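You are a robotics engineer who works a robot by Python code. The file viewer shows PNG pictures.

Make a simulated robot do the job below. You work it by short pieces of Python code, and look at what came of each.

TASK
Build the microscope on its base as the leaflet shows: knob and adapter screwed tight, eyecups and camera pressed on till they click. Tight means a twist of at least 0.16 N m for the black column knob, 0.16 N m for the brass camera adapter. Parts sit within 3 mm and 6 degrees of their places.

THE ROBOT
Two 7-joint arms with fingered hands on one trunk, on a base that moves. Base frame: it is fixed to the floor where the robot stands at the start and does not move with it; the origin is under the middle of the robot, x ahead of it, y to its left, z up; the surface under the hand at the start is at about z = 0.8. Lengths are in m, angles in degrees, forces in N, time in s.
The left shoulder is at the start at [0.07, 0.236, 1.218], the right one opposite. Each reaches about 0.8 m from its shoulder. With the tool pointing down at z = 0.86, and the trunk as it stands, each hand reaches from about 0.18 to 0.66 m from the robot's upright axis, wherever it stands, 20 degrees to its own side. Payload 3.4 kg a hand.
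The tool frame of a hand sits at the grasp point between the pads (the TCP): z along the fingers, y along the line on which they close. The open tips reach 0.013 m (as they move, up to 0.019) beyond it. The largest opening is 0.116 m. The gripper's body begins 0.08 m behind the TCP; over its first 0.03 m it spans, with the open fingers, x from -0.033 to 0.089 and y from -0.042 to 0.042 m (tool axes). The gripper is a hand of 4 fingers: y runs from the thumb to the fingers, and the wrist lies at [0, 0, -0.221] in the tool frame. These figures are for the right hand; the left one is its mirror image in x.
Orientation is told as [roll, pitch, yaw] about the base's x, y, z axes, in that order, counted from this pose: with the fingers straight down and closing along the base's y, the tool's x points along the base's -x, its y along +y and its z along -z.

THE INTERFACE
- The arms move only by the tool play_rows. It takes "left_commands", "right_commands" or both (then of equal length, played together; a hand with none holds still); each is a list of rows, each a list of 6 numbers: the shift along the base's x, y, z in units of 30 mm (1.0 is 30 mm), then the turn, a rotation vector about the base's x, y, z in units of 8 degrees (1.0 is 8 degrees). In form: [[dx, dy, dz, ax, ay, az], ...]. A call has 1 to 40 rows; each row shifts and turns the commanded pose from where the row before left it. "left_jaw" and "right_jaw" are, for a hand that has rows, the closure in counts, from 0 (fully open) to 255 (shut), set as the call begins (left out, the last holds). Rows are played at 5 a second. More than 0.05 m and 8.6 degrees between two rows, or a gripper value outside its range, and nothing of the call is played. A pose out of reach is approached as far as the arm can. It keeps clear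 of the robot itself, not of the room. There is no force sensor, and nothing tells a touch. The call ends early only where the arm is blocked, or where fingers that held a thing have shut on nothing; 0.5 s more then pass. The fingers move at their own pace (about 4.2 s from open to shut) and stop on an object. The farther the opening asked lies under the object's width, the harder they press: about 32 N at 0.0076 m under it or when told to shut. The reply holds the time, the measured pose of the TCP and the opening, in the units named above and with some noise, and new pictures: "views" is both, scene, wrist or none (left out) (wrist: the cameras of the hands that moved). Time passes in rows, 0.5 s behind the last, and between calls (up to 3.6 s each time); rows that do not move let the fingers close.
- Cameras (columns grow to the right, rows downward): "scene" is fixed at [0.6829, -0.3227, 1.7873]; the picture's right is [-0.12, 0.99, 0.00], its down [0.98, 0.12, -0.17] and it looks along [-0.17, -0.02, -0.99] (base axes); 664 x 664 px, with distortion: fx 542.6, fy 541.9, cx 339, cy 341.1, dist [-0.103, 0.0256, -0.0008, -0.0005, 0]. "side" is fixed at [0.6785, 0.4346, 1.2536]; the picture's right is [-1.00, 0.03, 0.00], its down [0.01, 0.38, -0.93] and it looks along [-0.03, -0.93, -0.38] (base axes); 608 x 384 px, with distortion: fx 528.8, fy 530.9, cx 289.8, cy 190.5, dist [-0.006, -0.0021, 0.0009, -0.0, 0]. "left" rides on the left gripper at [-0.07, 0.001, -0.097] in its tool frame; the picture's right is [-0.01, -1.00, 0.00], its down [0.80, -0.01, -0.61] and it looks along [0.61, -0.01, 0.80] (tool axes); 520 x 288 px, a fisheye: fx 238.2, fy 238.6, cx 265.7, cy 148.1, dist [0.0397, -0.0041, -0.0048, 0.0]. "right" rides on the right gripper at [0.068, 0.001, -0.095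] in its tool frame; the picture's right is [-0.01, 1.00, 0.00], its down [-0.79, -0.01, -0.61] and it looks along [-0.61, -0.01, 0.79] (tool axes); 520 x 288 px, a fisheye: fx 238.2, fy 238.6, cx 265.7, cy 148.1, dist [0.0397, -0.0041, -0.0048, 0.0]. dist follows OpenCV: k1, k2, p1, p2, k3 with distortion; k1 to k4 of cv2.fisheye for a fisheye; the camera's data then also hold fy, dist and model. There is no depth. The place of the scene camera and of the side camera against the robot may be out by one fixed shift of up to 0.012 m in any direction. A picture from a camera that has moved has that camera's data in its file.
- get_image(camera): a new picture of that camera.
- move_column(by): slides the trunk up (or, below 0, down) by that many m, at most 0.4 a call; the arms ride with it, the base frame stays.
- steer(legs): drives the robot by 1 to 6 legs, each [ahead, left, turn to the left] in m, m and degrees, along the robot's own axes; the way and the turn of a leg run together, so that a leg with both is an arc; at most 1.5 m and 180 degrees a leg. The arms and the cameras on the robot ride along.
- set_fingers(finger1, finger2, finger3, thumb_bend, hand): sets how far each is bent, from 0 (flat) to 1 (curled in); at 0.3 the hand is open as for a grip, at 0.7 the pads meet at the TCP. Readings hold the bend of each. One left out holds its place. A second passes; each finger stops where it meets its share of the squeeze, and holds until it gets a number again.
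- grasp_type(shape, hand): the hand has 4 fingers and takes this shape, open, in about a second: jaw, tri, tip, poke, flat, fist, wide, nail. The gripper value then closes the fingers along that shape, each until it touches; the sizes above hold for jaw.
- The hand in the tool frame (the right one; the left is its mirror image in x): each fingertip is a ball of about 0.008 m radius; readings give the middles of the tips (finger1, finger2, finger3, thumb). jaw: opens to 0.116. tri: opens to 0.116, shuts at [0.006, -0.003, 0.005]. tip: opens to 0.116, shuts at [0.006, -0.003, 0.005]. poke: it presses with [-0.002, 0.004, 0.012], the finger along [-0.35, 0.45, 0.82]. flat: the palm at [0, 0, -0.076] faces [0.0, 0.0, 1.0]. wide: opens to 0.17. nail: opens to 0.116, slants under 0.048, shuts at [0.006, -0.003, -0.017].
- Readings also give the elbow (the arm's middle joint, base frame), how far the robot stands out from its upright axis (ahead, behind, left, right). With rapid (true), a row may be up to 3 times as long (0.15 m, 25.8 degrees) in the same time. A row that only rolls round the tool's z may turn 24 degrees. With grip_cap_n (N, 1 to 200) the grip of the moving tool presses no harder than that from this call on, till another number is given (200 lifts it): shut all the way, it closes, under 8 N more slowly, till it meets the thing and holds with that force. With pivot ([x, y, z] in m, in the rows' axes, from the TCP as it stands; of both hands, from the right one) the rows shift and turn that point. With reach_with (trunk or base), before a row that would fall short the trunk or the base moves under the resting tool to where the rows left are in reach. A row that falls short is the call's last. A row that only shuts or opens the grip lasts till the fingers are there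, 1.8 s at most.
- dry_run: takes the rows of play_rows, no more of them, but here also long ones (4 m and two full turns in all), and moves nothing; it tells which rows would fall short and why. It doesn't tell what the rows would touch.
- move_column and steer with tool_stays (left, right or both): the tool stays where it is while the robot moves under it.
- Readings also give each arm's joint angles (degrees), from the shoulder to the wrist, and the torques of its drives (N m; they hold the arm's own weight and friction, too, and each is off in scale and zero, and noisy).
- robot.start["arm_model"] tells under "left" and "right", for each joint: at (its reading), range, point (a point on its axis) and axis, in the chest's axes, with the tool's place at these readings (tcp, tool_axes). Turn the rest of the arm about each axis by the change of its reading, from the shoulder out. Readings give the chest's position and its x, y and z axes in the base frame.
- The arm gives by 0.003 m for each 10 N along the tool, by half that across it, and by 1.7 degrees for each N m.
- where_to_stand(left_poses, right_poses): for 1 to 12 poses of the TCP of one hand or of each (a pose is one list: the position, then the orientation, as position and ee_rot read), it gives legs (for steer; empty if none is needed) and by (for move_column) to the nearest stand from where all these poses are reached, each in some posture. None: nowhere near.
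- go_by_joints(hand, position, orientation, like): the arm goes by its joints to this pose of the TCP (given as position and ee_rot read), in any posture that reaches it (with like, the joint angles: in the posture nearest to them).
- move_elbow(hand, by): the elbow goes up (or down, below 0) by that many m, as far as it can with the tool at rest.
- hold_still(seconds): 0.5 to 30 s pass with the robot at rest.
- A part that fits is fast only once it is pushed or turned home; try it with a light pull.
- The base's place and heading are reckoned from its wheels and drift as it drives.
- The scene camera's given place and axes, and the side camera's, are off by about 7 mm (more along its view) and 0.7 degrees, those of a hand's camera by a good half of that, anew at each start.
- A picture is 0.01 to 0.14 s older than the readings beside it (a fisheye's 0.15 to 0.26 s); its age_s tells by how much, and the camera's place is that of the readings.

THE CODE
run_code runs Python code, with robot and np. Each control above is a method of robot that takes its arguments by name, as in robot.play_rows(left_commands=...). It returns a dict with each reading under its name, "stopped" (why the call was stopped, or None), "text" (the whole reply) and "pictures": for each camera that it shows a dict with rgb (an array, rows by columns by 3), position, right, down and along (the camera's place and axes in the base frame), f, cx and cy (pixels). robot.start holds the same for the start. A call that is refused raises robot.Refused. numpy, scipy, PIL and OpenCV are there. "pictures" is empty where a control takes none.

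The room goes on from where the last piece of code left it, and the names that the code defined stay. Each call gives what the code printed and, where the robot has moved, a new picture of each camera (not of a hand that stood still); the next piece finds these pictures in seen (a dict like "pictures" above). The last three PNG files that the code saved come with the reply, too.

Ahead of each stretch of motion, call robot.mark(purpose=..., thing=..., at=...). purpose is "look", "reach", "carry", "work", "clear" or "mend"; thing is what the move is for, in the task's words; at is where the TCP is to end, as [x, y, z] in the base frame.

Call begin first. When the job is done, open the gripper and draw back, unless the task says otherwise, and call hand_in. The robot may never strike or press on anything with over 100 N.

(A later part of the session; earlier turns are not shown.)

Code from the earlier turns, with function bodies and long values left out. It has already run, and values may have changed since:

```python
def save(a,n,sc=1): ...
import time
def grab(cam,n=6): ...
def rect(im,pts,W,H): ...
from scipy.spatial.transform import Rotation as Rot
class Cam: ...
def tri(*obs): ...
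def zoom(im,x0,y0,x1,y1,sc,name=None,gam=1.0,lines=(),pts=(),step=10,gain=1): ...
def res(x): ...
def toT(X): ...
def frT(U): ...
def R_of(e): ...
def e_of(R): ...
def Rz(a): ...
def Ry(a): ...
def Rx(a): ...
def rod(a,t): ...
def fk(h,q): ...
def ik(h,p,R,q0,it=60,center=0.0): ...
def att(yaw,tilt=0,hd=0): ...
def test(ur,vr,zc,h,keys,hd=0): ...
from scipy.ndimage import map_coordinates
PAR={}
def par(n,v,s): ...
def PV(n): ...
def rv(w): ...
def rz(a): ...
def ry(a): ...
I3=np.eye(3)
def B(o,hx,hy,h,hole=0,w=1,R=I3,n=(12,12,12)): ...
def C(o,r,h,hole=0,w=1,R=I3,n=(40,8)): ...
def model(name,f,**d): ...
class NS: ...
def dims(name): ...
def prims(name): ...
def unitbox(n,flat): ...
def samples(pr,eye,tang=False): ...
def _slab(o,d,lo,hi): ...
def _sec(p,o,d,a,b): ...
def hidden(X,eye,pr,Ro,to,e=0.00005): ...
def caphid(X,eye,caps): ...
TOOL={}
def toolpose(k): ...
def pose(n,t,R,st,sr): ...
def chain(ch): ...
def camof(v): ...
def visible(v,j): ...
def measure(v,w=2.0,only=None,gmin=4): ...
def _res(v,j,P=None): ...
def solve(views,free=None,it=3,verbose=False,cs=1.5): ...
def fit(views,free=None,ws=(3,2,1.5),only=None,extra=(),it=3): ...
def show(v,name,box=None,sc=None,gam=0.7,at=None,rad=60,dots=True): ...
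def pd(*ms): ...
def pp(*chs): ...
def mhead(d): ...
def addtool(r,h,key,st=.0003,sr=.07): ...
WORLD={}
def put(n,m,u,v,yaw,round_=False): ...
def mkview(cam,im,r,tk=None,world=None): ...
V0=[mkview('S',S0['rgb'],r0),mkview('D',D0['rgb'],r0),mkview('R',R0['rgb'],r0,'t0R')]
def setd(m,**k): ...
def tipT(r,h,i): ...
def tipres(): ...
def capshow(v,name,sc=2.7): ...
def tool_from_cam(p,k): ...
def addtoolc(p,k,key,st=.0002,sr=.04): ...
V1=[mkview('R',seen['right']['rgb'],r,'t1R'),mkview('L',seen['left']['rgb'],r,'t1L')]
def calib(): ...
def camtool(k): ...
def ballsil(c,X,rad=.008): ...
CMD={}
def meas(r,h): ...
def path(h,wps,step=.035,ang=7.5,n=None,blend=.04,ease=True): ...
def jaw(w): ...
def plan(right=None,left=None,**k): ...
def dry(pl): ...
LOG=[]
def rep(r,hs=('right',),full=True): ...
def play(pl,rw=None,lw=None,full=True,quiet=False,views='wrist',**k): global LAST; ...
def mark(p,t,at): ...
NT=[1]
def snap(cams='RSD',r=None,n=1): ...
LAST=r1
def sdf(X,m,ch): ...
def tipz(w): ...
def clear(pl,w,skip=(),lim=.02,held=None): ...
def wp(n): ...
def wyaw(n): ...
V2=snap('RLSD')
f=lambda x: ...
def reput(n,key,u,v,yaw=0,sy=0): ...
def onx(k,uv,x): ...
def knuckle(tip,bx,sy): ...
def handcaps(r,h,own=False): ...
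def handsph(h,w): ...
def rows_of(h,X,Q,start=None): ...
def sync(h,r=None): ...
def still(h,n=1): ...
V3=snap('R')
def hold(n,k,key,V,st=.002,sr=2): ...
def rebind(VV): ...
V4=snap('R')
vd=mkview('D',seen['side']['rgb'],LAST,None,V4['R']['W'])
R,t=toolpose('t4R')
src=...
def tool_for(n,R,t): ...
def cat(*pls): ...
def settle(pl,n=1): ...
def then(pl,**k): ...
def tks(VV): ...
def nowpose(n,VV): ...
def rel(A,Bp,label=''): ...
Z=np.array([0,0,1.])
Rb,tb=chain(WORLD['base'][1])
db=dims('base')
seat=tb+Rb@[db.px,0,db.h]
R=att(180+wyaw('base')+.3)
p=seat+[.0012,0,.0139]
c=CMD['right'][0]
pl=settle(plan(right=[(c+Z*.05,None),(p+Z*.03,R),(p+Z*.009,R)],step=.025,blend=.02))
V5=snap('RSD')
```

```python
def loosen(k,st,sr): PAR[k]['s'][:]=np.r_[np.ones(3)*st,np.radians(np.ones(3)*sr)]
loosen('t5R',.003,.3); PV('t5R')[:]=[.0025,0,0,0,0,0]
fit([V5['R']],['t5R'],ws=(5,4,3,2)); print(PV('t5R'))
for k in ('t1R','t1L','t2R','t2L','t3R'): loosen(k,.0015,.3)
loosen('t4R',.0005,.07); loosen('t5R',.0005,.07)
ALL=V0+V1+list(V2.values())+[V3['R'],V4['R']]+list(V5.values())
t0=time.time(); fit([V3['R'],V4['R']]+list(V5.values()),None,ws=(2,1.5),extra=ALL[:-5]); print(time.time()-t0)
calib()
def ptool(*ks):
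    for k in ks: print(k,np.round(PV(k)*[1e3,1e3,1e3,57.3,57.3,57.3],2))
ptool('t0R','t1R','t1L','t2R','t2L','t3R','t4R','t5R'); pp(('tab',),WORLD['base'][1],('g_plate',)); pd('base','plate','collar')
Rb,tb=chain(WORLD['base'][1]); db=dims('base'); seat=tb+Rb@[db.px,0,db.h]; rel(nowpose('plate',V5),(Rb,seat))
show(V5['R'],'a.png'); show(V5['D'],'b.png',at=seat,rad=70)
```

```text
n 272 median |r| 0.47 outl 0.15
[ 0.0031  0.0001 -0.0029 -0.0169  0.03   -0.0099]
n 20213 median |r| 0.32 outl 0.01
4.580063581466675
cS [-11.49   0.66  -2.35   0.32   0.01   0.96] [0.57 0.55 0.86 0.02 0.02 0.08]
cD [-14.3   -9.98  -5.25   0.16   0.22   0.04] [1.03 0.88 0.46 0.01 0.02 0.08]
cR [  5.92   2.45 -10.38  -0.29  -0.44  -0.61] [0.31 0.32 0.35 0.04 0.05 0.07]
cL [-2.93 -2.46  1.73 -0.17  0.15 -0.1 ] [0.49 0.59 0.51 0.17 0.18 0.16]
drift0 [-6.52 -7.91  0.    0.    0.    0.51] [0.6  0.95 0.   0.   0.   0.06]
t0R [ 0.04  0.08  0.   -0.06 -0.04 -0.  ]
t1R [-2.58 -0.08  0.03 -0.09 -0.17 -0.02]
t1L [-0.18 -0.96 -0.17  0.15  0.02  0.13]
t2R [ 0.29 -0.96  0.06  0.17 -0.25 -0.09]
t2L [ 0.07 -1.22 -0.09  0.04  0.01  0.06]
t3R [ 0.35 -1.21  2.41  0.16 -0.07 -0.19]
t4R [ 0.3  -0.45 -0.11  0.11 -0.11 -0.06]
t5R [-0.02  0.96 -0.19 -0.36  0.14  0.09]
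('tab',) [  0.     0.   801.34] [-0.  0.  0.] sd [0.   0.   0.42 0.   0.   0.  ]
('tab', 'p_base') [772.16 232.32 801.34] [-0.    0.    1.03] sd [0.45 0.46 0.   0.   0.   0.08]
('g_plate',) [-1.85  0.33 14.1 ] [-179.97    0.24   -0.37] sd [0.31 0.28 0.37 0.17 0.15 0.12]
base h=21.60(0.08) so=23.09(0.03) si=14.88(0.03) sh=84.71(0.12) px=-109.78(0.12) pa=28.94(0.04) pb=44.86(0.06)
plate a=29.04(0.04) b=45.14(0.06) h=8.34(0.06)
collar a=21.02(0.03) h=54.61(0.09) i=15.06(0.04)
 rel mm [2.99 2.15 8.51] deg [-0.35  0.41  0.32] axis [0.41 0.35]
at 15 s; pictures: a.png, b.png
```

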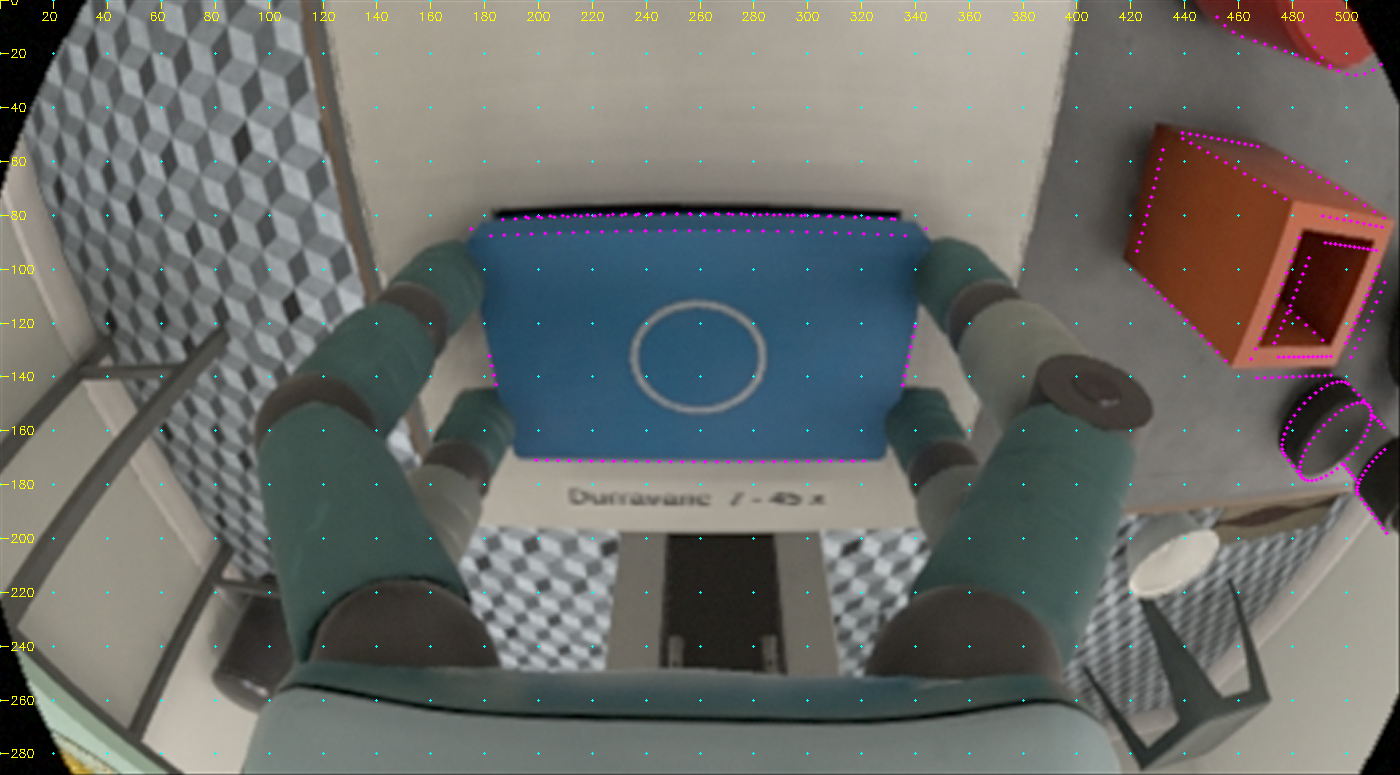

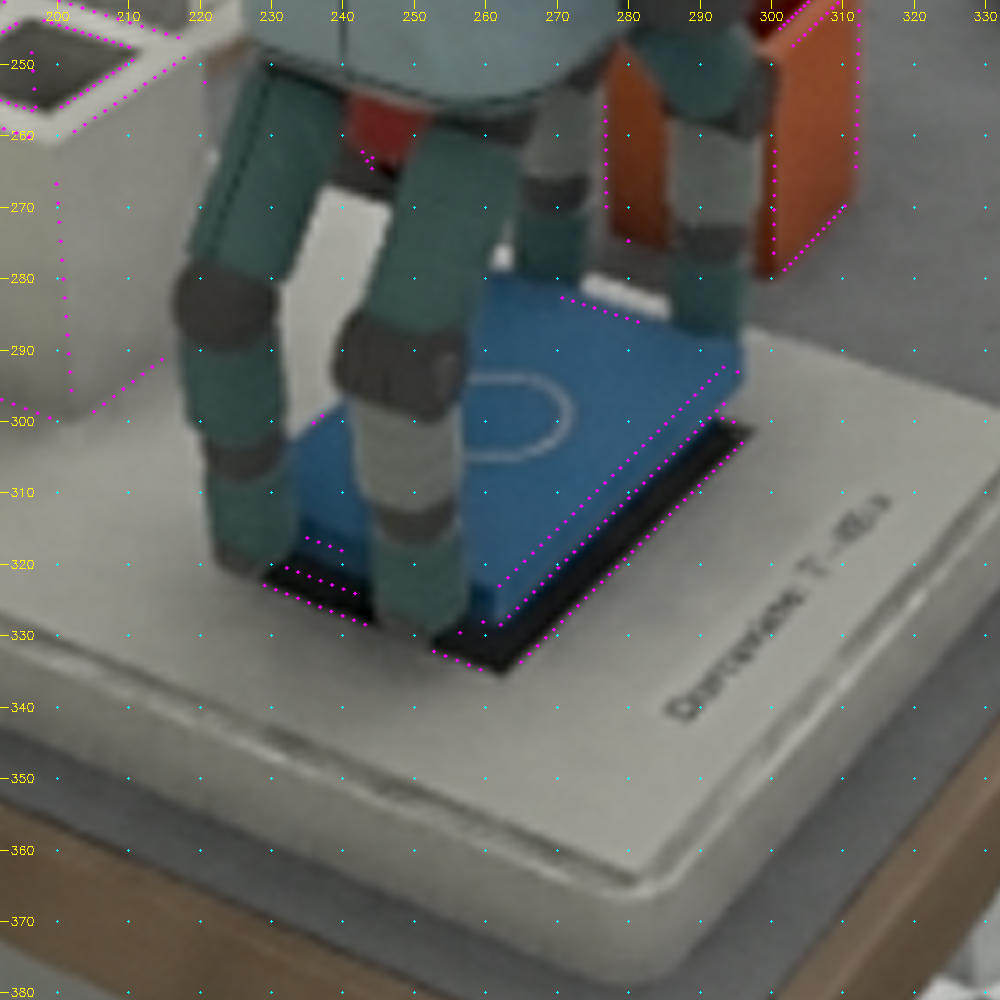

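```python
loosen('t5R',.003,.2); PV('t5R')[:]=[-.0025,0,0,0,0,0]
fit([V5['R'],V5['D']],['t5R'],ws=(2,2,1.5)); ptool('t5R')
loosen('t4R',.0015,.2)
fit([V3['R'],V4['R']]+list(V5.values()),None,ws=(1.5,1.5),extra=ALL[:-5])
calib()
ptool('t0R','t1R','t1L','t2R','t2L','t3R','t4R','t5R'); pp(('tab',),WORLD['base'][1],('g_plate',))
Rb,tb=chain(WORLD['base'][1]); db=dims('base'); seat=tb+Rb@[db.px,0,db.h]; rel(nowpose('plate',V5),(Rb,seat))
show(V5['R'],'a.png'); show(V5['D'],'b.png',at=seat,rad=70)
for l,c in LOG:
    Rc=np.array(l['chest axes']).T; t,R,_,_=fk('right',l['right_joint angles']); print(l['t'],toT(l['chest position']),toT(Rc[:,2]),l['robot x, y, heading'],'fk-read',toT(Rc@t+l['chest position']-l['right_position'])*1000)
```

```text
n 327 median |r| 0.39 outl 0.06
t5R [-1.68  3.68  1.76 -0.36  0.08  0.04]
n 20249 median |r| 0.31 outl 0.01
n 20252 median |r| 0.31 outl 0.01
cS [-11.03   1.41  -1.46   0.31   0.01   1.01] [0.74 0.72 1.   0.02 0.02 0.1 ]
cD [-15.    -8.79  -5.18   0.15   0.21   0.1 ] [1.37 1.22 0.47 0.01 0.02 0.1 ]
cR [  5.99   2.93 -10.57  -0.14  -0.44  -0.6 ] [0.33 0.34 0.39 0.05 0.05 0.07]
cL [-3.   -2.26  1.68 -0.15  0.15 -0.14] [0.49 0.6  0.51 0.17 0.18 0.17]
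drift0 [-6.44 -7.87  0.    0.    0.    0.55] [0.78 1.36 0.   0.   0.   0.1 ]
t0R [ 0.02  0.07  0.01 -0.01 -0.02  0.  ]
t1R [-2.03  0.04  0.07  0.04 -0.19  0.03]
t1L [ 0.27 -0.19 -0.17  0.17  0.02  0.14]
t2R [ 0.61 -0.31 -0.37  0.05 -0.32 -0.04]
t2L [ 0.48 -0.1  -0.12  0.06  0.01  0.07]
t3R [ 0.74 -0.53  1.95  0.04 -0.13 -0.14]
t4R [ 0.73 -0.   -0.51  0.08 -0.21 -0.07]
t5R [-1.54  4.58  0.82 -0.71  0.09  0.2 ]
('tab',) [  0.     0.   800.95] [-0.  0.  0.] sd [0.  0.  0.5 0.  0.  0. ]
('tab', 'p_base') [772.62 233.22 800.95] [-0.    0.    1.07] sd [0.68 0.67 0.   0.   0.   0.1 ]
('g_plate',) [-1.62  0.42 13.6 ] [-179.7     0.07   -0.45] sd [0.32 0.29 0.38 0.17 0.15 0.12]
 rel mm [ 1.46  4.81 10.43] deg [-0.44  0.2   0.32] axis [0.19 0.44]
9.2 [0.2905 0.2082 1.2168] [0.0027 0.0001 1.    ] [0.3528, 0.0171, -31.4] fk-read [-0.8751  2.023   2.3641]
10.7 [0.2905 0.2082 1.2168] [0.0027 0.0001 1.    ] [0.3528, 0.0171, -31.4] fk-read [-2.2941  2.0706  1.8083]
12.0 [0.2905 0.2082 1.2168] [0.0027 0.0001 1.    ] [0.3528, 0.0171, -31.4] fk-read [-1.9804  2.0373  1.8095]
14.7 [0.2896 0.2097 1.2162] [0.0031 0.0006 1.    ] [0.3528, 0.0171, -31.4] fk-read [-3.572   1.5746  1.058 ]
at 15 s; pictures: a.png, b.png
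```

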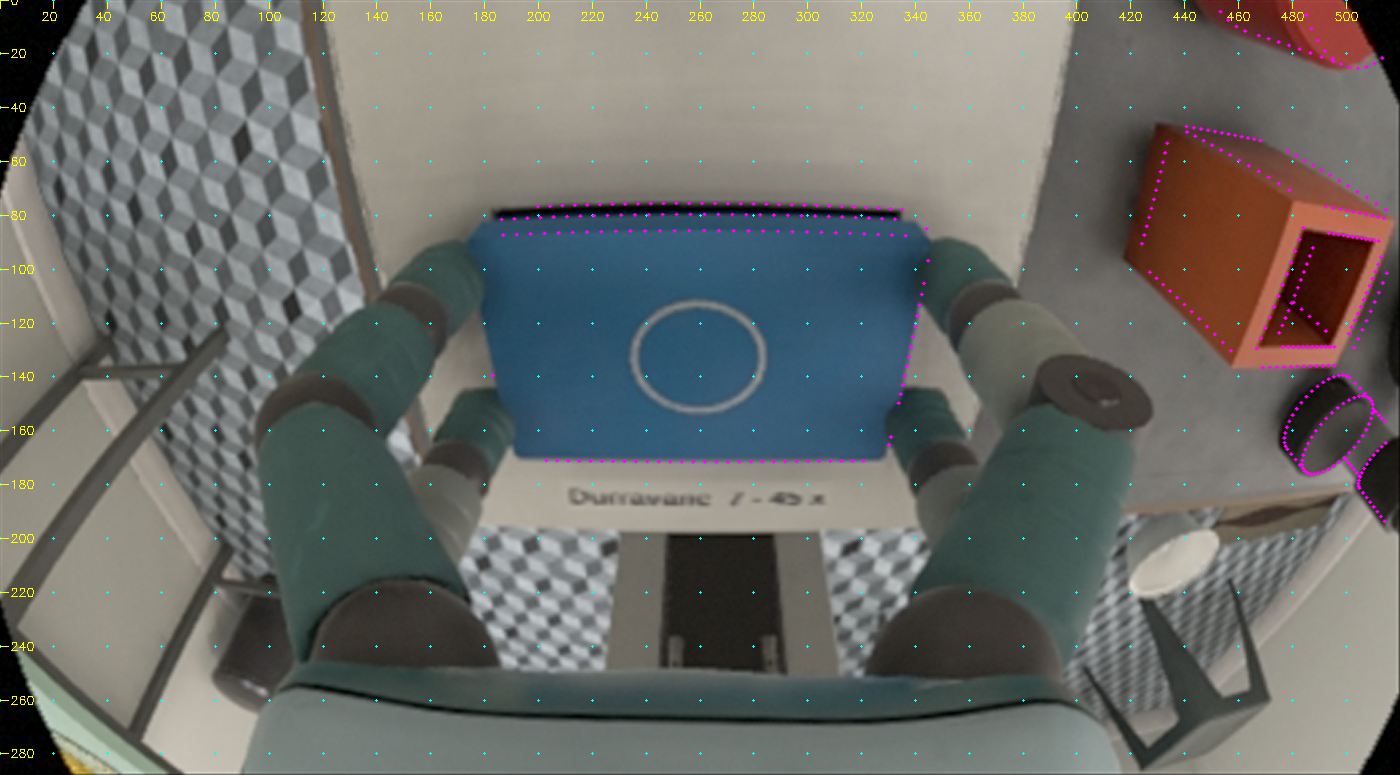

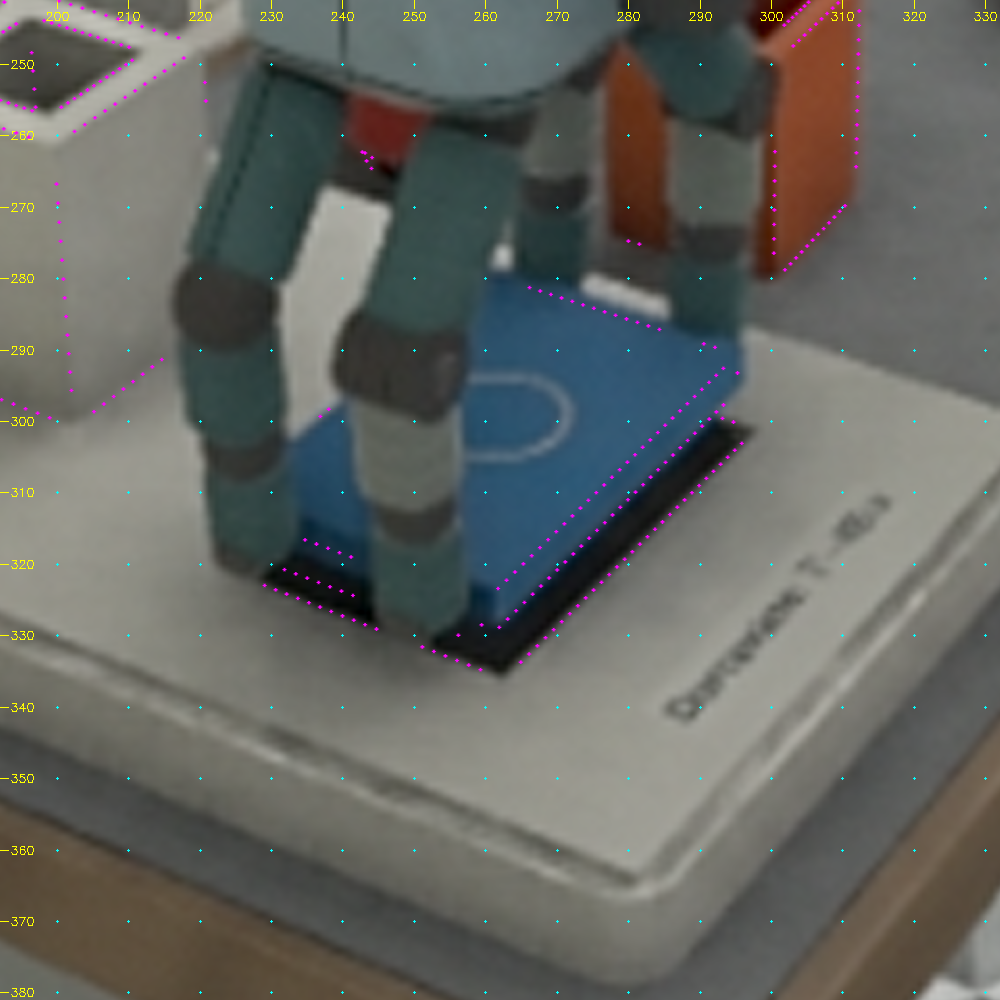

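```python
src=r'''
def search(views,key,rng=.005,st=.0004,W=12,sig=None):
    rngs=np.ones(3)*rng; Gd=np.stack(np.meshgrid(*[np.arange(-a,a+1e-9,st) if a else [0.] for a in rngs]),-1).reshape(-1,3); sc=np.zeros(len(Gd)); n=0
    for v in views:
        if 'ims' not in v: measure(v,1.5,only=())
        for j,(m,ch) in enumerate(v['objs']):
            if (key in ch)==(key in v['cch']) or m in v.get('skip',()) or ch[-1] in v.get('skip',()) or all(p['w']==0 for p in prims(m)): continue
            idx,q,t,Wt=visible(v,j)
            if len(idx)<3: continue
            nn=np.c_[-t[:,1],t[:,0]]; s=np.arange(-W-.25,W+.26,.25)
            G=q[:,None,None]+nn[:,None,None]*s[None,:,None,None]+t[:,None,None]*np.array([-1,0,1.])[None,None,:,None]
            pr=np.stack([map_coordinates(a,[G[...,1],G[...,0]],order=3,prefilter=False,mode='nearest').mean(2) for a in v['ims']],-1)
            g=np.sqrt((((pr[:,2:]-pr[:,:-2])*2)**2).mean(-1))
            from scipy.ndimage import maximum_filter1d
            g=(g/(maximum_filter1d(g,13,axis=1)+4))**2
            old=v['meas'].get(j); v['meas'][j]=(idx,q,nn,np.ones(len(idx))); J=[]
            for a in range(3): PV(key)[a]+=1e-4; J.append(_res(v,j)[0]/1e-4); PV(key)[a]-=1e-4
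            v['meas'].pop(j)
            if old is not None: v['meas'][j]=old
            k=np.clip(np.round((Gd@np.array(J)+W)*4).astype(int),0,g.shape[1]-1); sc+=(g[np.arange(len(idx))[None],k]*Wt).sum(1); n+=Wt.sum()
    sc/=max(n,1e-9); x=Gd+(PV(key)-PAR[key]['m'])[:3]; sc2=sc-0.02*(x**2).sum(1)/(sig or rngs.max())**2
    i=sc2.argmax(); PV(key)[:3]+=Gd[i]; print('search',key,np.round(x[i]*1000,1),'score %.2f median %.2f n %d'%(sc[i],np.median(sc),n))
'''
open('h4.py','w').write(src); exec(src)
PV('t5R')[:]=0; loosen('t5R',.002,.15); search(list(V5.values()),'t5R')
fit([V5['R'],V5['D']],['t5R'],ws=(2,1.5)); ptool('t5R')
fit([V3['R'],V4['R']]+list(V5.values()),None,ws=(1.5,1.5),extra=ALL[:-5])
calib()
ptool('t0R','t1R','t1L','t2R','t2L','t3R','t4R','t5R'); pp(('tab',),WORLD['base'][1],('g_plate',))
Rb,tb=chain(WORLD['base'][1]); db=dims('base'); seat=tb+Rb@[db.px,0,db.h]; rel(nowpose('plate',V5),(Rb,seat))
show(V5['R'],'a.png'); show(V5['D'],'b.png',at=seat,rad=70)
```

```text
search t5R [-0.6 -1.   2.6] score 0.45 median 0.14 n 374
n 432 median |r| 0.52 outl 0.02
t5R [-1.25 -1.53  1.26 -0.37 -0.06  0.16]
n 20358 median |r| 0.31 outl 0.01
n 20354 median |r| 0.31 outl 0.01
cS [-11.03   1.71  -1.16   0.31   0.01   1.01] [0.72 0.71 1.   0.02 0.02 0.1 ]
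cD [-14.97  -8.3   -4.91   0.16   0.23   0.09] [1.32 1.19 0.47 0.01 0.02 0.1 ]
cR [  6.03   3.   -10.61  -0.13  -0.44  -0.6 ] [0.33 0.34 0.39 0.05 0.05 0.07]
cL [-3.01 -2.21  1.68 -0.14  0.15 -0.14] [0.49 0.6  0.51 0.17 0.18 0.17]
drift0 [-6.5  -7.68  0.    0.    0.    0.55] [0.77 1.31 0.   0.   0.   0.09]
t0R [ 0.02  0.06 -0.   -0.   -0.02  0.  ]
t1R [-2.    0.07  0.04  0.06 -0.18  0.03]
t1L [ 0.35  0.12 -0.23  0.17  0.02  0.14]
t2R [ 0.62 -0.05 -0.47  0.04 -0.3  -0.05]
t2L [ 0.58  0.28 -0.13  0.07  0.01  0.07]
t3R [ 0.73 -0.26  1.84  0.04 -0.1  -0.15]
t4R [ 0.72  0.27 -0.64  0.08 -0.2  -0.08]
t5R [-1.01 -0.71  1.68 -0.27  0.04  0.12]
('tab',) [  0.     0.   800.69] [-0.  0.  0.] sd [0.   0.   0.49 0.   0.   0.  ]
('tab', 'p_base') [772.67 233.55 800.69] [-0.    0.    1.07] sd [0.66 0.65 0.   0.   0.   0.1 ]
('g_plate',) [-2.13  0.51 14.49] [-179.96    0.56   -0.3 ] sd [0.31 0.29 0.38 0.15 0.15 0.11]
 rel mm [ 1.36 -0.82 10.55] deg [-0.26  0.63  0.38] axis [0.63 0.26]
at 15 s; pictures: a.png, b.png
```

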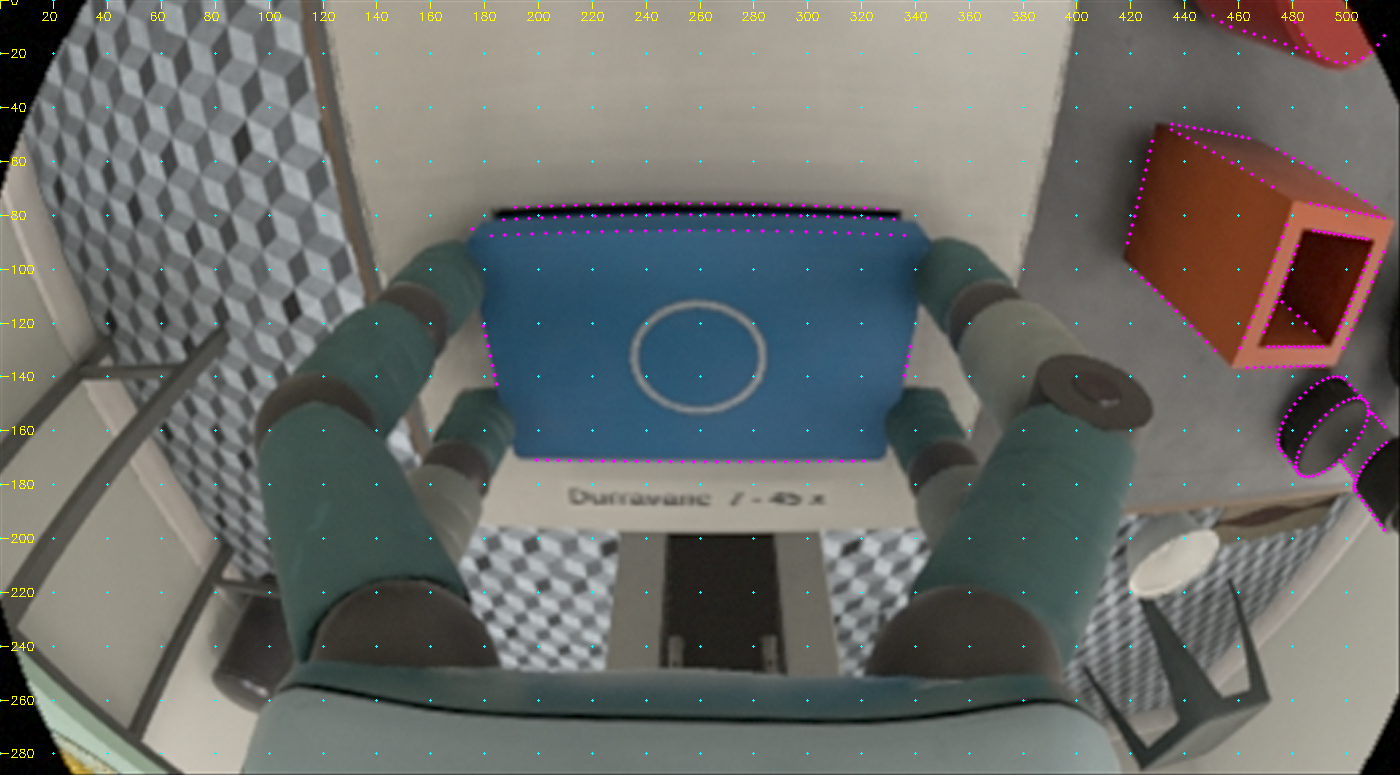

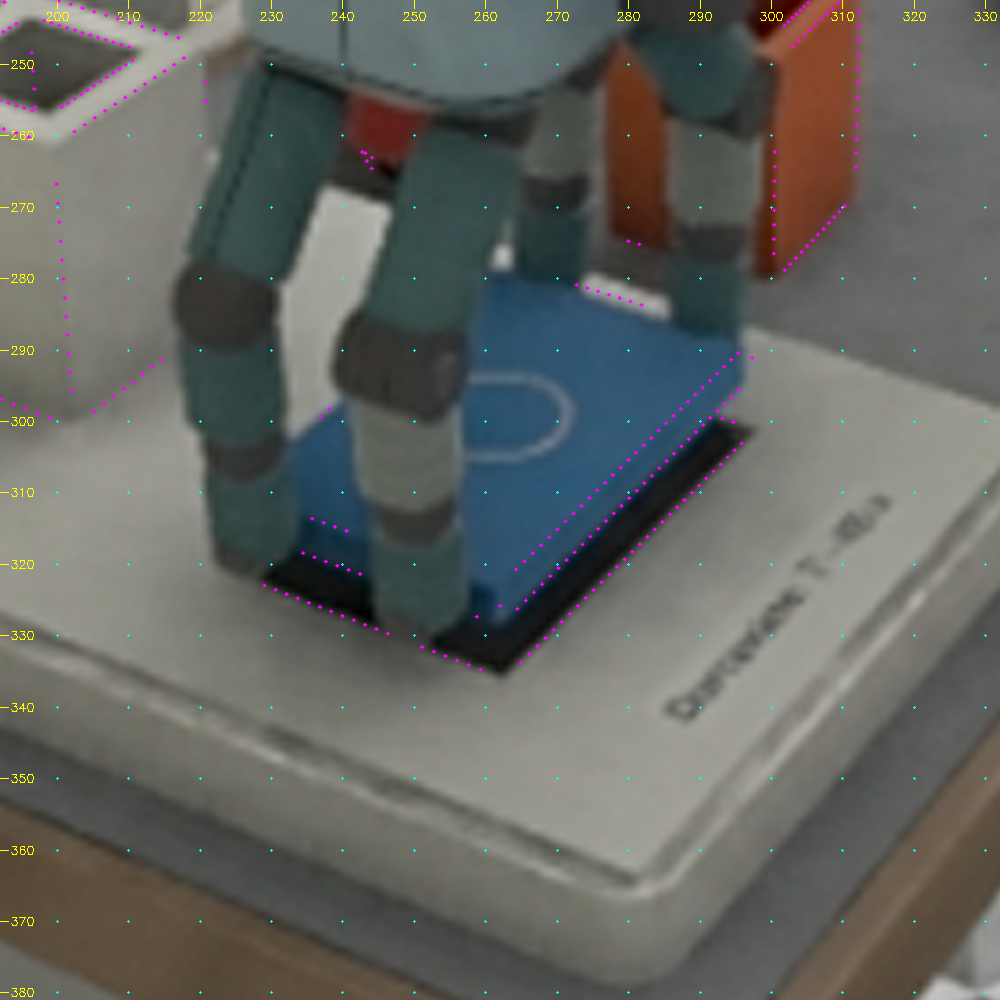

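```python
ALL=V0+V1+list(V2.values())+[V3['R'],V4['R'],V5['R']]
loosen('t4R',.0003,.05); solve(ALL,it=3); CROT=0
Rb,tb=chain(WORLD['base'][1]); db=dims('base'); seat=tb+Rb@[db.px,0,db.h]
sync('right'); p,R=tool_for('plate',Rb,seat); print(p-CMD['right'][0],np.degrees(Rot.from_matrix(R@CMD['right'][1].T).as_rotvec()))
R=Rz(np.degrees(Rot.from_matrix(R@CMD['right'][1].T).as_rotvec()[2]))@CMD['right'][1]
pl=settle({'right':(np.array([p+Z*.004,p+Z*.001,p-Z*.001]),np.array([R]*3))},2)
r=play(pl)
V6=snap('RD'); V6['D']['mask']=[(0,0,608,170)]
fit(list(V6.values()),tks(V6),ws=(2,1.5)); ptool('t6R'); rel(nowpose('plate',V6),(Rb,seat))
show(V6['R'],'a.png'); show(V6['D'],'b.png',at=seat,rad=50)
```

```text
[-0.0034 -0.0005 -0.0091] [ 0.0881 -0.2415 -0.2917]
right t=15.8 cmd [663.8 231.6 835.6] err [ 0.8 -1.3  0.3] rot [ 0.03 -0.02  0.35] w=86.3 | cam err [ 0.51 -0.03  1.72] [-0.13 -0.06  0.27] 
   q [46.9, 14.2, -73.8, 98.2, -131.1, 97.9, -14.9] tau [9.94, -2.7, 4.22, 2.83, 0.16, 0.05, 0.02] elbow [ 0.5694 -0.0615  1.0357] chest [0.2895 0.21   1.2162]
   tips [[18.6, 51.0, 5.3], [-18.2, 50.1, 4.8], [-18.8, -50.3, 4.8], [18.8, -50.4, 5.5]] [0.41, 0.41, 0.41, 0.41]
n 392 median |r| 0.37 outl 0.07
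t6R [-1.04 -0.73 -0.32  0.14 -0.    0.17]
 rel mm [-0.58 -0.77  0.4 ] deg [-0.07  0.18  0.43] axis [0.18 0.07]
at 16 s; pictures: scene, right, side, a.png, b.png
```

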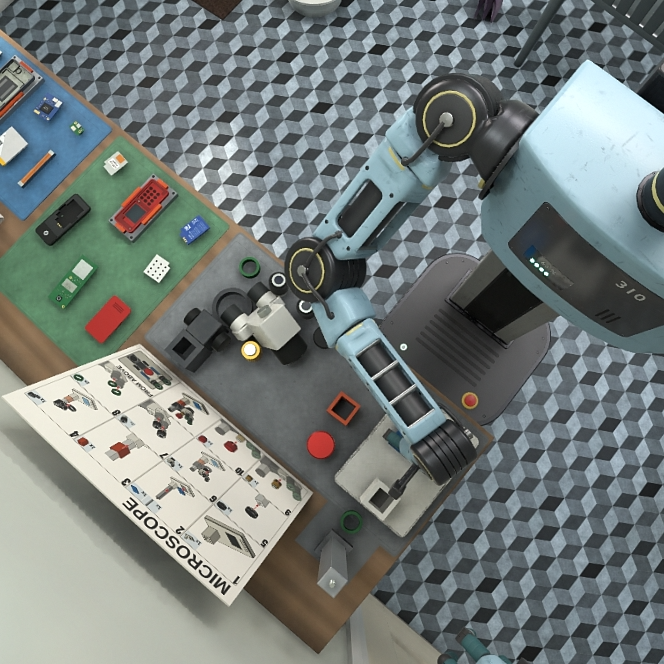

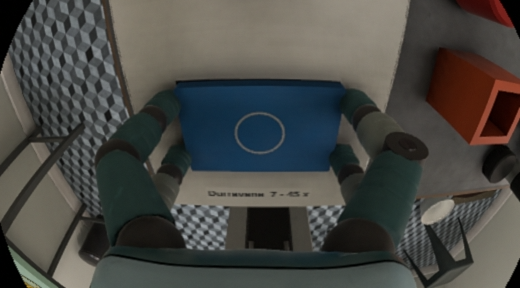

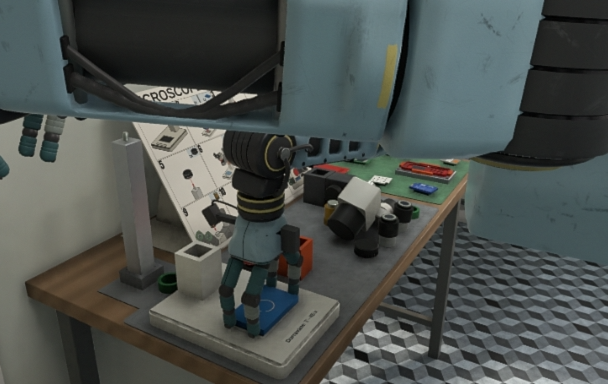

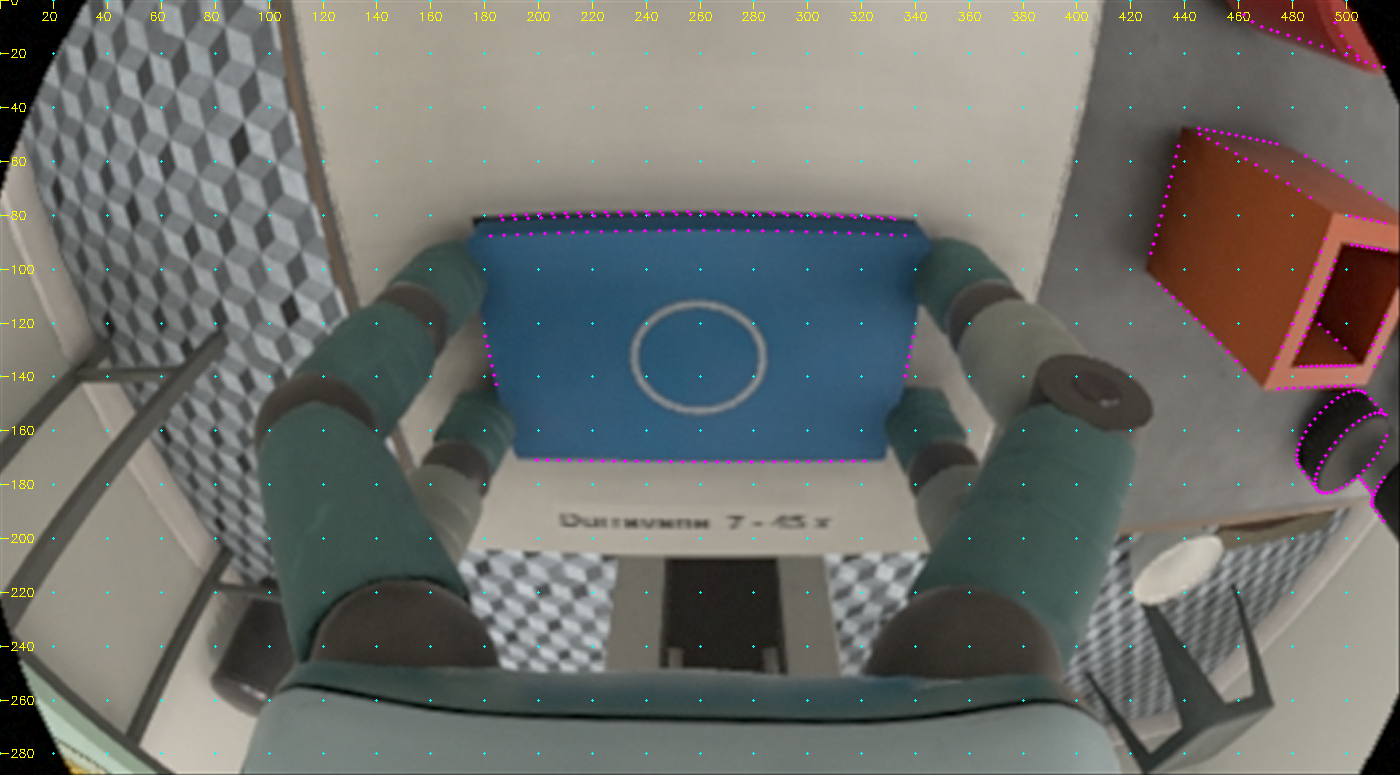

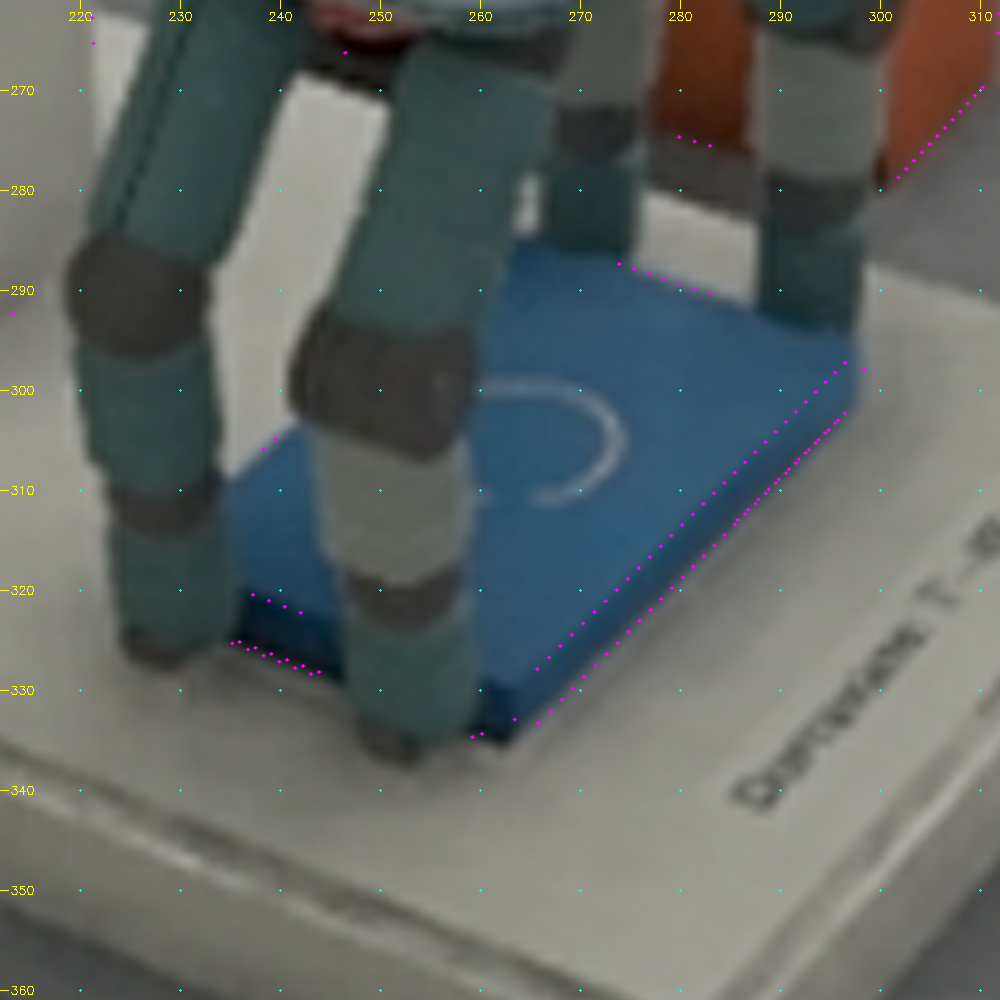

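```python
c,R=CMD['right']
r=play({'right':(np.array([c+[.0005,.0007,-.0006]]),np.array([Rz(-.4)@R]))},full=False)
mark('clear','blue stage plate',c+Z*.05)
r=play(still('right'),rw=.099)
pose('p_plate2',[db.px,0,db.h],I3,[.002,.002,.002],[1,1,2]); WORLD['plate']=('plate',('tab','p_base','p_plate2'))
pc=wp('col'); yc=wyaw('col'); Rc=att(180+yc,65,yc); gc=pc+Z*.133-Rc[:,2]*.005
c=CMD['right'][0]
pl=plan(right=[(c+Z*.035,None),((.71,.233,.95),att(181,28)),(gc-Rc[:,2]*.07,Rc)],ang=7)
clear(pl,.099); dry(then(pl,right=[(gc,Rc)]))
```

```text
right t=16.2 cmd [664.3 232.3 835. ] err [ 0.3 -2.   0.8] rot [-0.07 -0.13  0.15] w=86.3 | cam err [-0.84 -1.64  2.22] [-0.12 -0.06  0.39] 
right t=17.7 cmd [664.3 232.3 835. ] err [-0.5 -1.9  2.6] rot [-0.07 -0.03  0.15] w=95.5 | cam err [ 0.25 -1.12  2.26] [-0.1   0.05  0.18] 
   q [46.9, 14.1, -73.7, 98.1, -131.1, 98.0, -14.5] tau [8.45, -2.12, 3.04, 1.95, 0.14, -0.04, -0.06] elbow [ 0.5701 -0.0581  1.0373] chest [0.2901 0.2097 1.2164]
   tips [[18.3, 50.4, 6.4], [-18.7, 49.7, 6.2], [-18.7, -51.5, 5.6], [18.8, -52.2, 5.6]] [0.41, 0.41, 0.4, 0.37]
right clear: ['base-tip -0.2mm@0.0', 'plate-tip 3.0mm@0.0']
14 rows every row is in reach
right fingertips at the last pose, as now bent (base frame): [[0.855, -0.342, 0.95], [0.841, -0.333, 0.915], [0.895, -0.246, 0.915], [0.908, -0.255, 0.95]]
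at 18 s; pictures: scene, right, side
```

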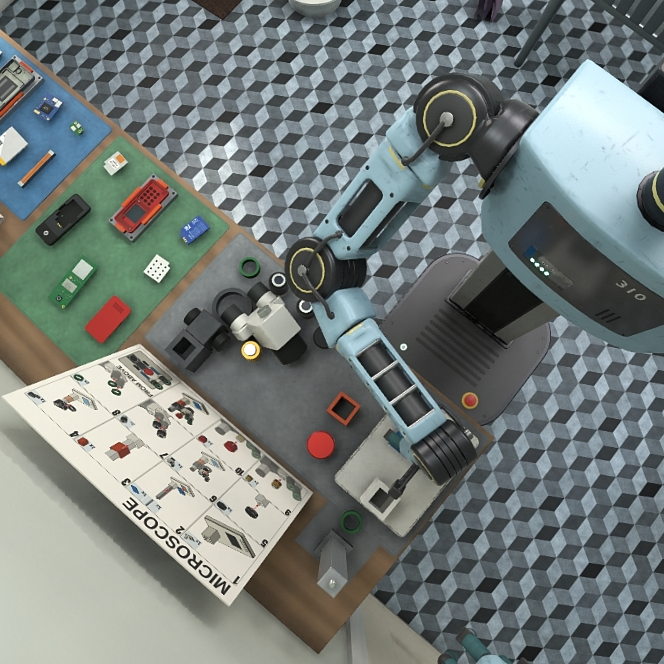

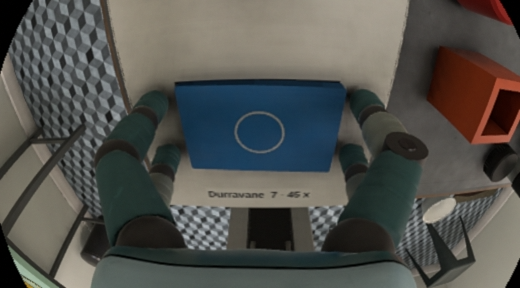

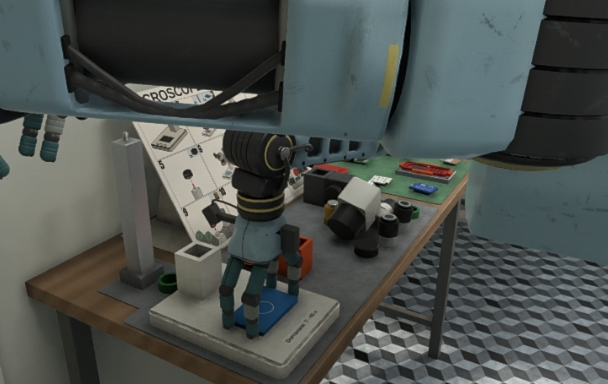

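```python
src=r'''
def toolavg(r,h,p=None):
    t1,R1=meas(r,h); p=p or r['pictures'].get(h)
    if p is None: return R1,t1
    R2,t2=tool_from_cam(p,h[0].upper()); return Rot.from_matrix([R1,R2]).mean().as_matrix(),(t1+t2)/2
def sync(h,r=None): R,p=toolavg(r or LAST,h); CMD[h]=(p,R)
def vsync(h,VV): R,p=toolpose(list(VV.values())[0]['tk'][h[0].upper()]); print('vsync',np.round((p-CMD[h][0])*1000,2),np.round(np.degrees(Rot.from_matrix(R@CMD[h][1].T).as_rotvec()),2)); CMD[h]=(p,R)
def snap(cams='RSD',r=None,n=2):
    r=r or LAST; NT[0]+=1; out={}; tk={}; pics={}
    for k in cams: pics[k]=grab({'R':'right','L':'left','S':'scene','D':'side'}[k],n)
    for k,h in (('R','right'),('L','left')):
        tk[k]='t%d%s'%(NT[0],k); TOOL[tk[k]]=toolavg(r,h,pics.get(k)); par(tk[k],np.zeros(6),np.r_[np.ones(3)*.0007,np.radians(np.ones(3)*.12)])
    W={n_:(m,tuple(tk.get(c[1:],c) if c[0]=='@' else c for c in ch)) for n_,(m,ch) in WORLD.items()}
    for k in cams: out[k]=mkview(k,pics[k]['rgb'],r,tk.get(k),W); out[k].update(W=W,tk=tk,r={a:b for a,b in r.items() if a!='pictures'},cmd=dict(CMD),meas={})
    return out
def split(pl,i): return {h:(X[:i],Q[:i]) for h,(X,Q) in pl.items()},{h:(X[i:],Q[i:]) for h,(X,Q) in pl.items()}
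def locate(VV,keys=(),k='R',glob=True,srch=()):
    vs=list(VV.values()); tk=vs[0]['tk'][k]
    for s in srch: search([v for v in vs if v['cam']==k] if s[:2]=='g_' else vs,s,.003,.0003)
    search(vs,tk,.003,.0003); fit(vs,tks(VV)+list(keys),ws=(2,1.5))
    if glob:
        for v in vs:
            if not any(v is a for a in ALL): ALL.append(v)
        solve(ALL,it=2); fit(vs,None,ws=(1.5,),extra=[a for a in ALL if not any(a is v for v in vs)],it=2)
    ptool(tk)
'''
open('h5.py','w').write(src); exec(src)
pl=plan(right=[(c+Z*.035,None),((.71,.233,.95),att(181,28)),(gc-Rc[:,2]*.075,Rc),(gc-Rc[:,2]*.045,Rc)],ang=7)
a,b=split(pl,2); r=play(a,full=False); mark('reach','column',gc); clear(b,.05); r=play(settle(b,4),rw=.05)
V7=snap(); V7['D']['mask']=[(0,0,608,150)]; locate(V7,['p_plate2']); calib(); pp(('p_plate2',),WORLD['col'][1],WORLD['base'][1]); pd('col','base')
show(V7['R'],'a.png')
```

```text
right t=18.7 cmd [668.9 232.4 877.8] err [-0.7 -1.   0.8] rot [0.07 0.03 0.05] w=97.6 | cam err [-1.2   0.3   0.54] [ 0.14 -0.1   0.18] 
right clear: ['col-tip 17.6mm@11.0']
right t=21.8 cmd [846.6 233.7 954.2] err [ 0.3 -1.1  1.4] rot [ 0.04 -0.1  -0.15] w=49.7 | cam err [-0.79 -0.1   1.55] [ 0.   -0.18 -0.1 ] 
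   q [88.6, 9.7, -119.2, 101.0, -164.1, 81.6, 27.7] tau [12.08, 0.34, 5.5, -0.26, -0.66, 0.39, -0.02] elbow [ 0.6389 -0.0381  1.1979] chest [0.2911 0.2091 1.2182]
   tips [[19.1, 33.0, 5.2], [-18.6, 32.7, 4.9], [-19.9, -32.4, 4.5], [19.1, -33.3, 5.0]] [0.53, 0.53, 0.53, 0.53]
search t7R [-1.5  0.3 -1.5] score 0.40 median 0.13 n 367
n 399 median |r| 0.24 outl 0.0
n 20152 median |r| 0.31 outl 0.01
t7R [-0.96  0.29 -1.39 -0.05 -0.01  0.02]
cS [-11.65   1.23  -1.33   0.31  -0.01   1.  ] [0.53 0.51 0.79 0.02 0.02 0.06]
cD [-15.13  -9.15  -4.96   0.15   0.2    0.09] [0.89 0.81 0.43 0.01 0.02 0.06]
cR [  5.96   3.19 -10.82  -0.1   -0.42  -0.56] [0.28 0.31 0.31 0.04 0.04 0.06]
cL [-2.96 -2.3   1.63 -0.15  0.14 -0.13] [0.49 0.59 0.51 0.17 0.18 0.16]
drift0 [-6.72 -8.08  0.    0.    0.    0.57] [0.55 0.87 0.   0.   0.   0.06]
('p_plate2',) [-108.25    2.53   21.86] [0.17 0.1  1.04] sd [0.22 0.32 0.25 0.12 0.17 0.17]
('tab', 'p_col') [892.12 234.88 800.59] [-0.    0.    1.52] sd [0.43 0.48 0.25 0.   0.   0.13]
('tab', 'p_base') [772.27 232.97 801.52] [-0.    0.    1.08] sd [0.39 0.41 0.   0.   0.   0.07]
col a=14.80(0.02) h=227.00(0.00) r=3.28(0.12) s=13.32(0.40)
base h=21.51(0.07) so=23.11(0.03) si=14.89(0.03) sh=84.69(0.11) px=-109.90(0.11) pa=28.98(0.04) pb=44.90(0.06)
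at 22 s; pictures: scene, right, side, a.png
```

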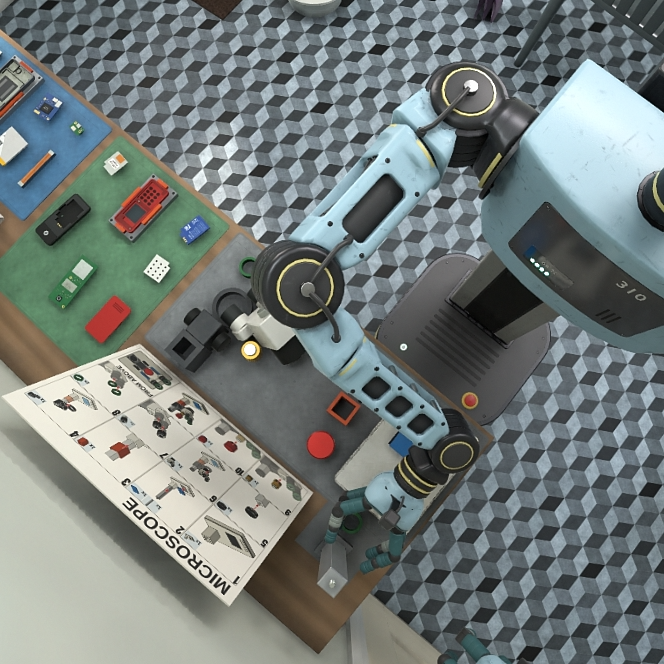

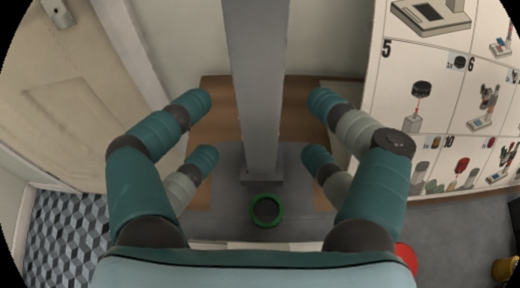

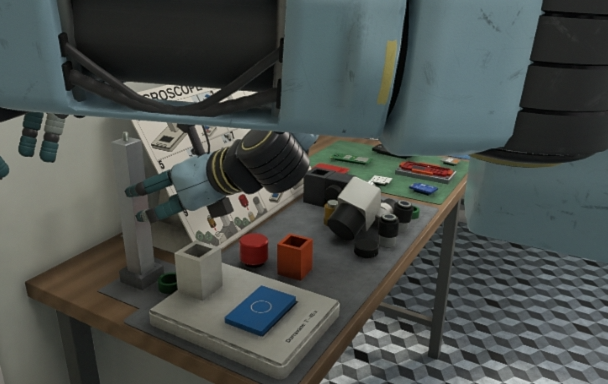

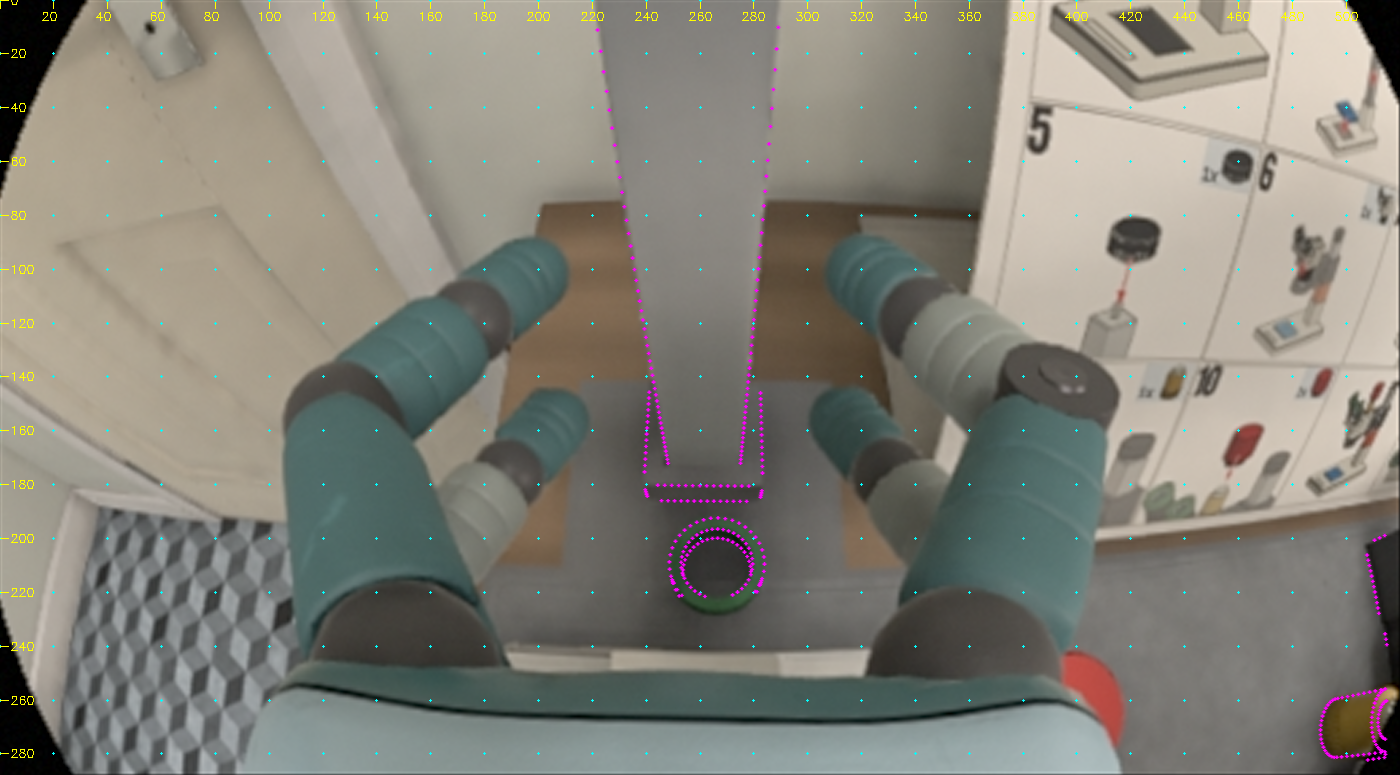

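```python
a=show(V7['D'],None,at=seat,rad=48,sc=8); b=show(V7['S'],None,at=seat,rad=48,sc=8); c_=show(V0[1],None,at=seat,rad=48,sc=8); d_=show(V0[0],None,at=seat,rad=48,sc=8)
save(np.vstack([np.hstack([a,b]),np.hstack([c_,d_])]),'a.png')
```

```text
at 22 s; pictures: a.png
```

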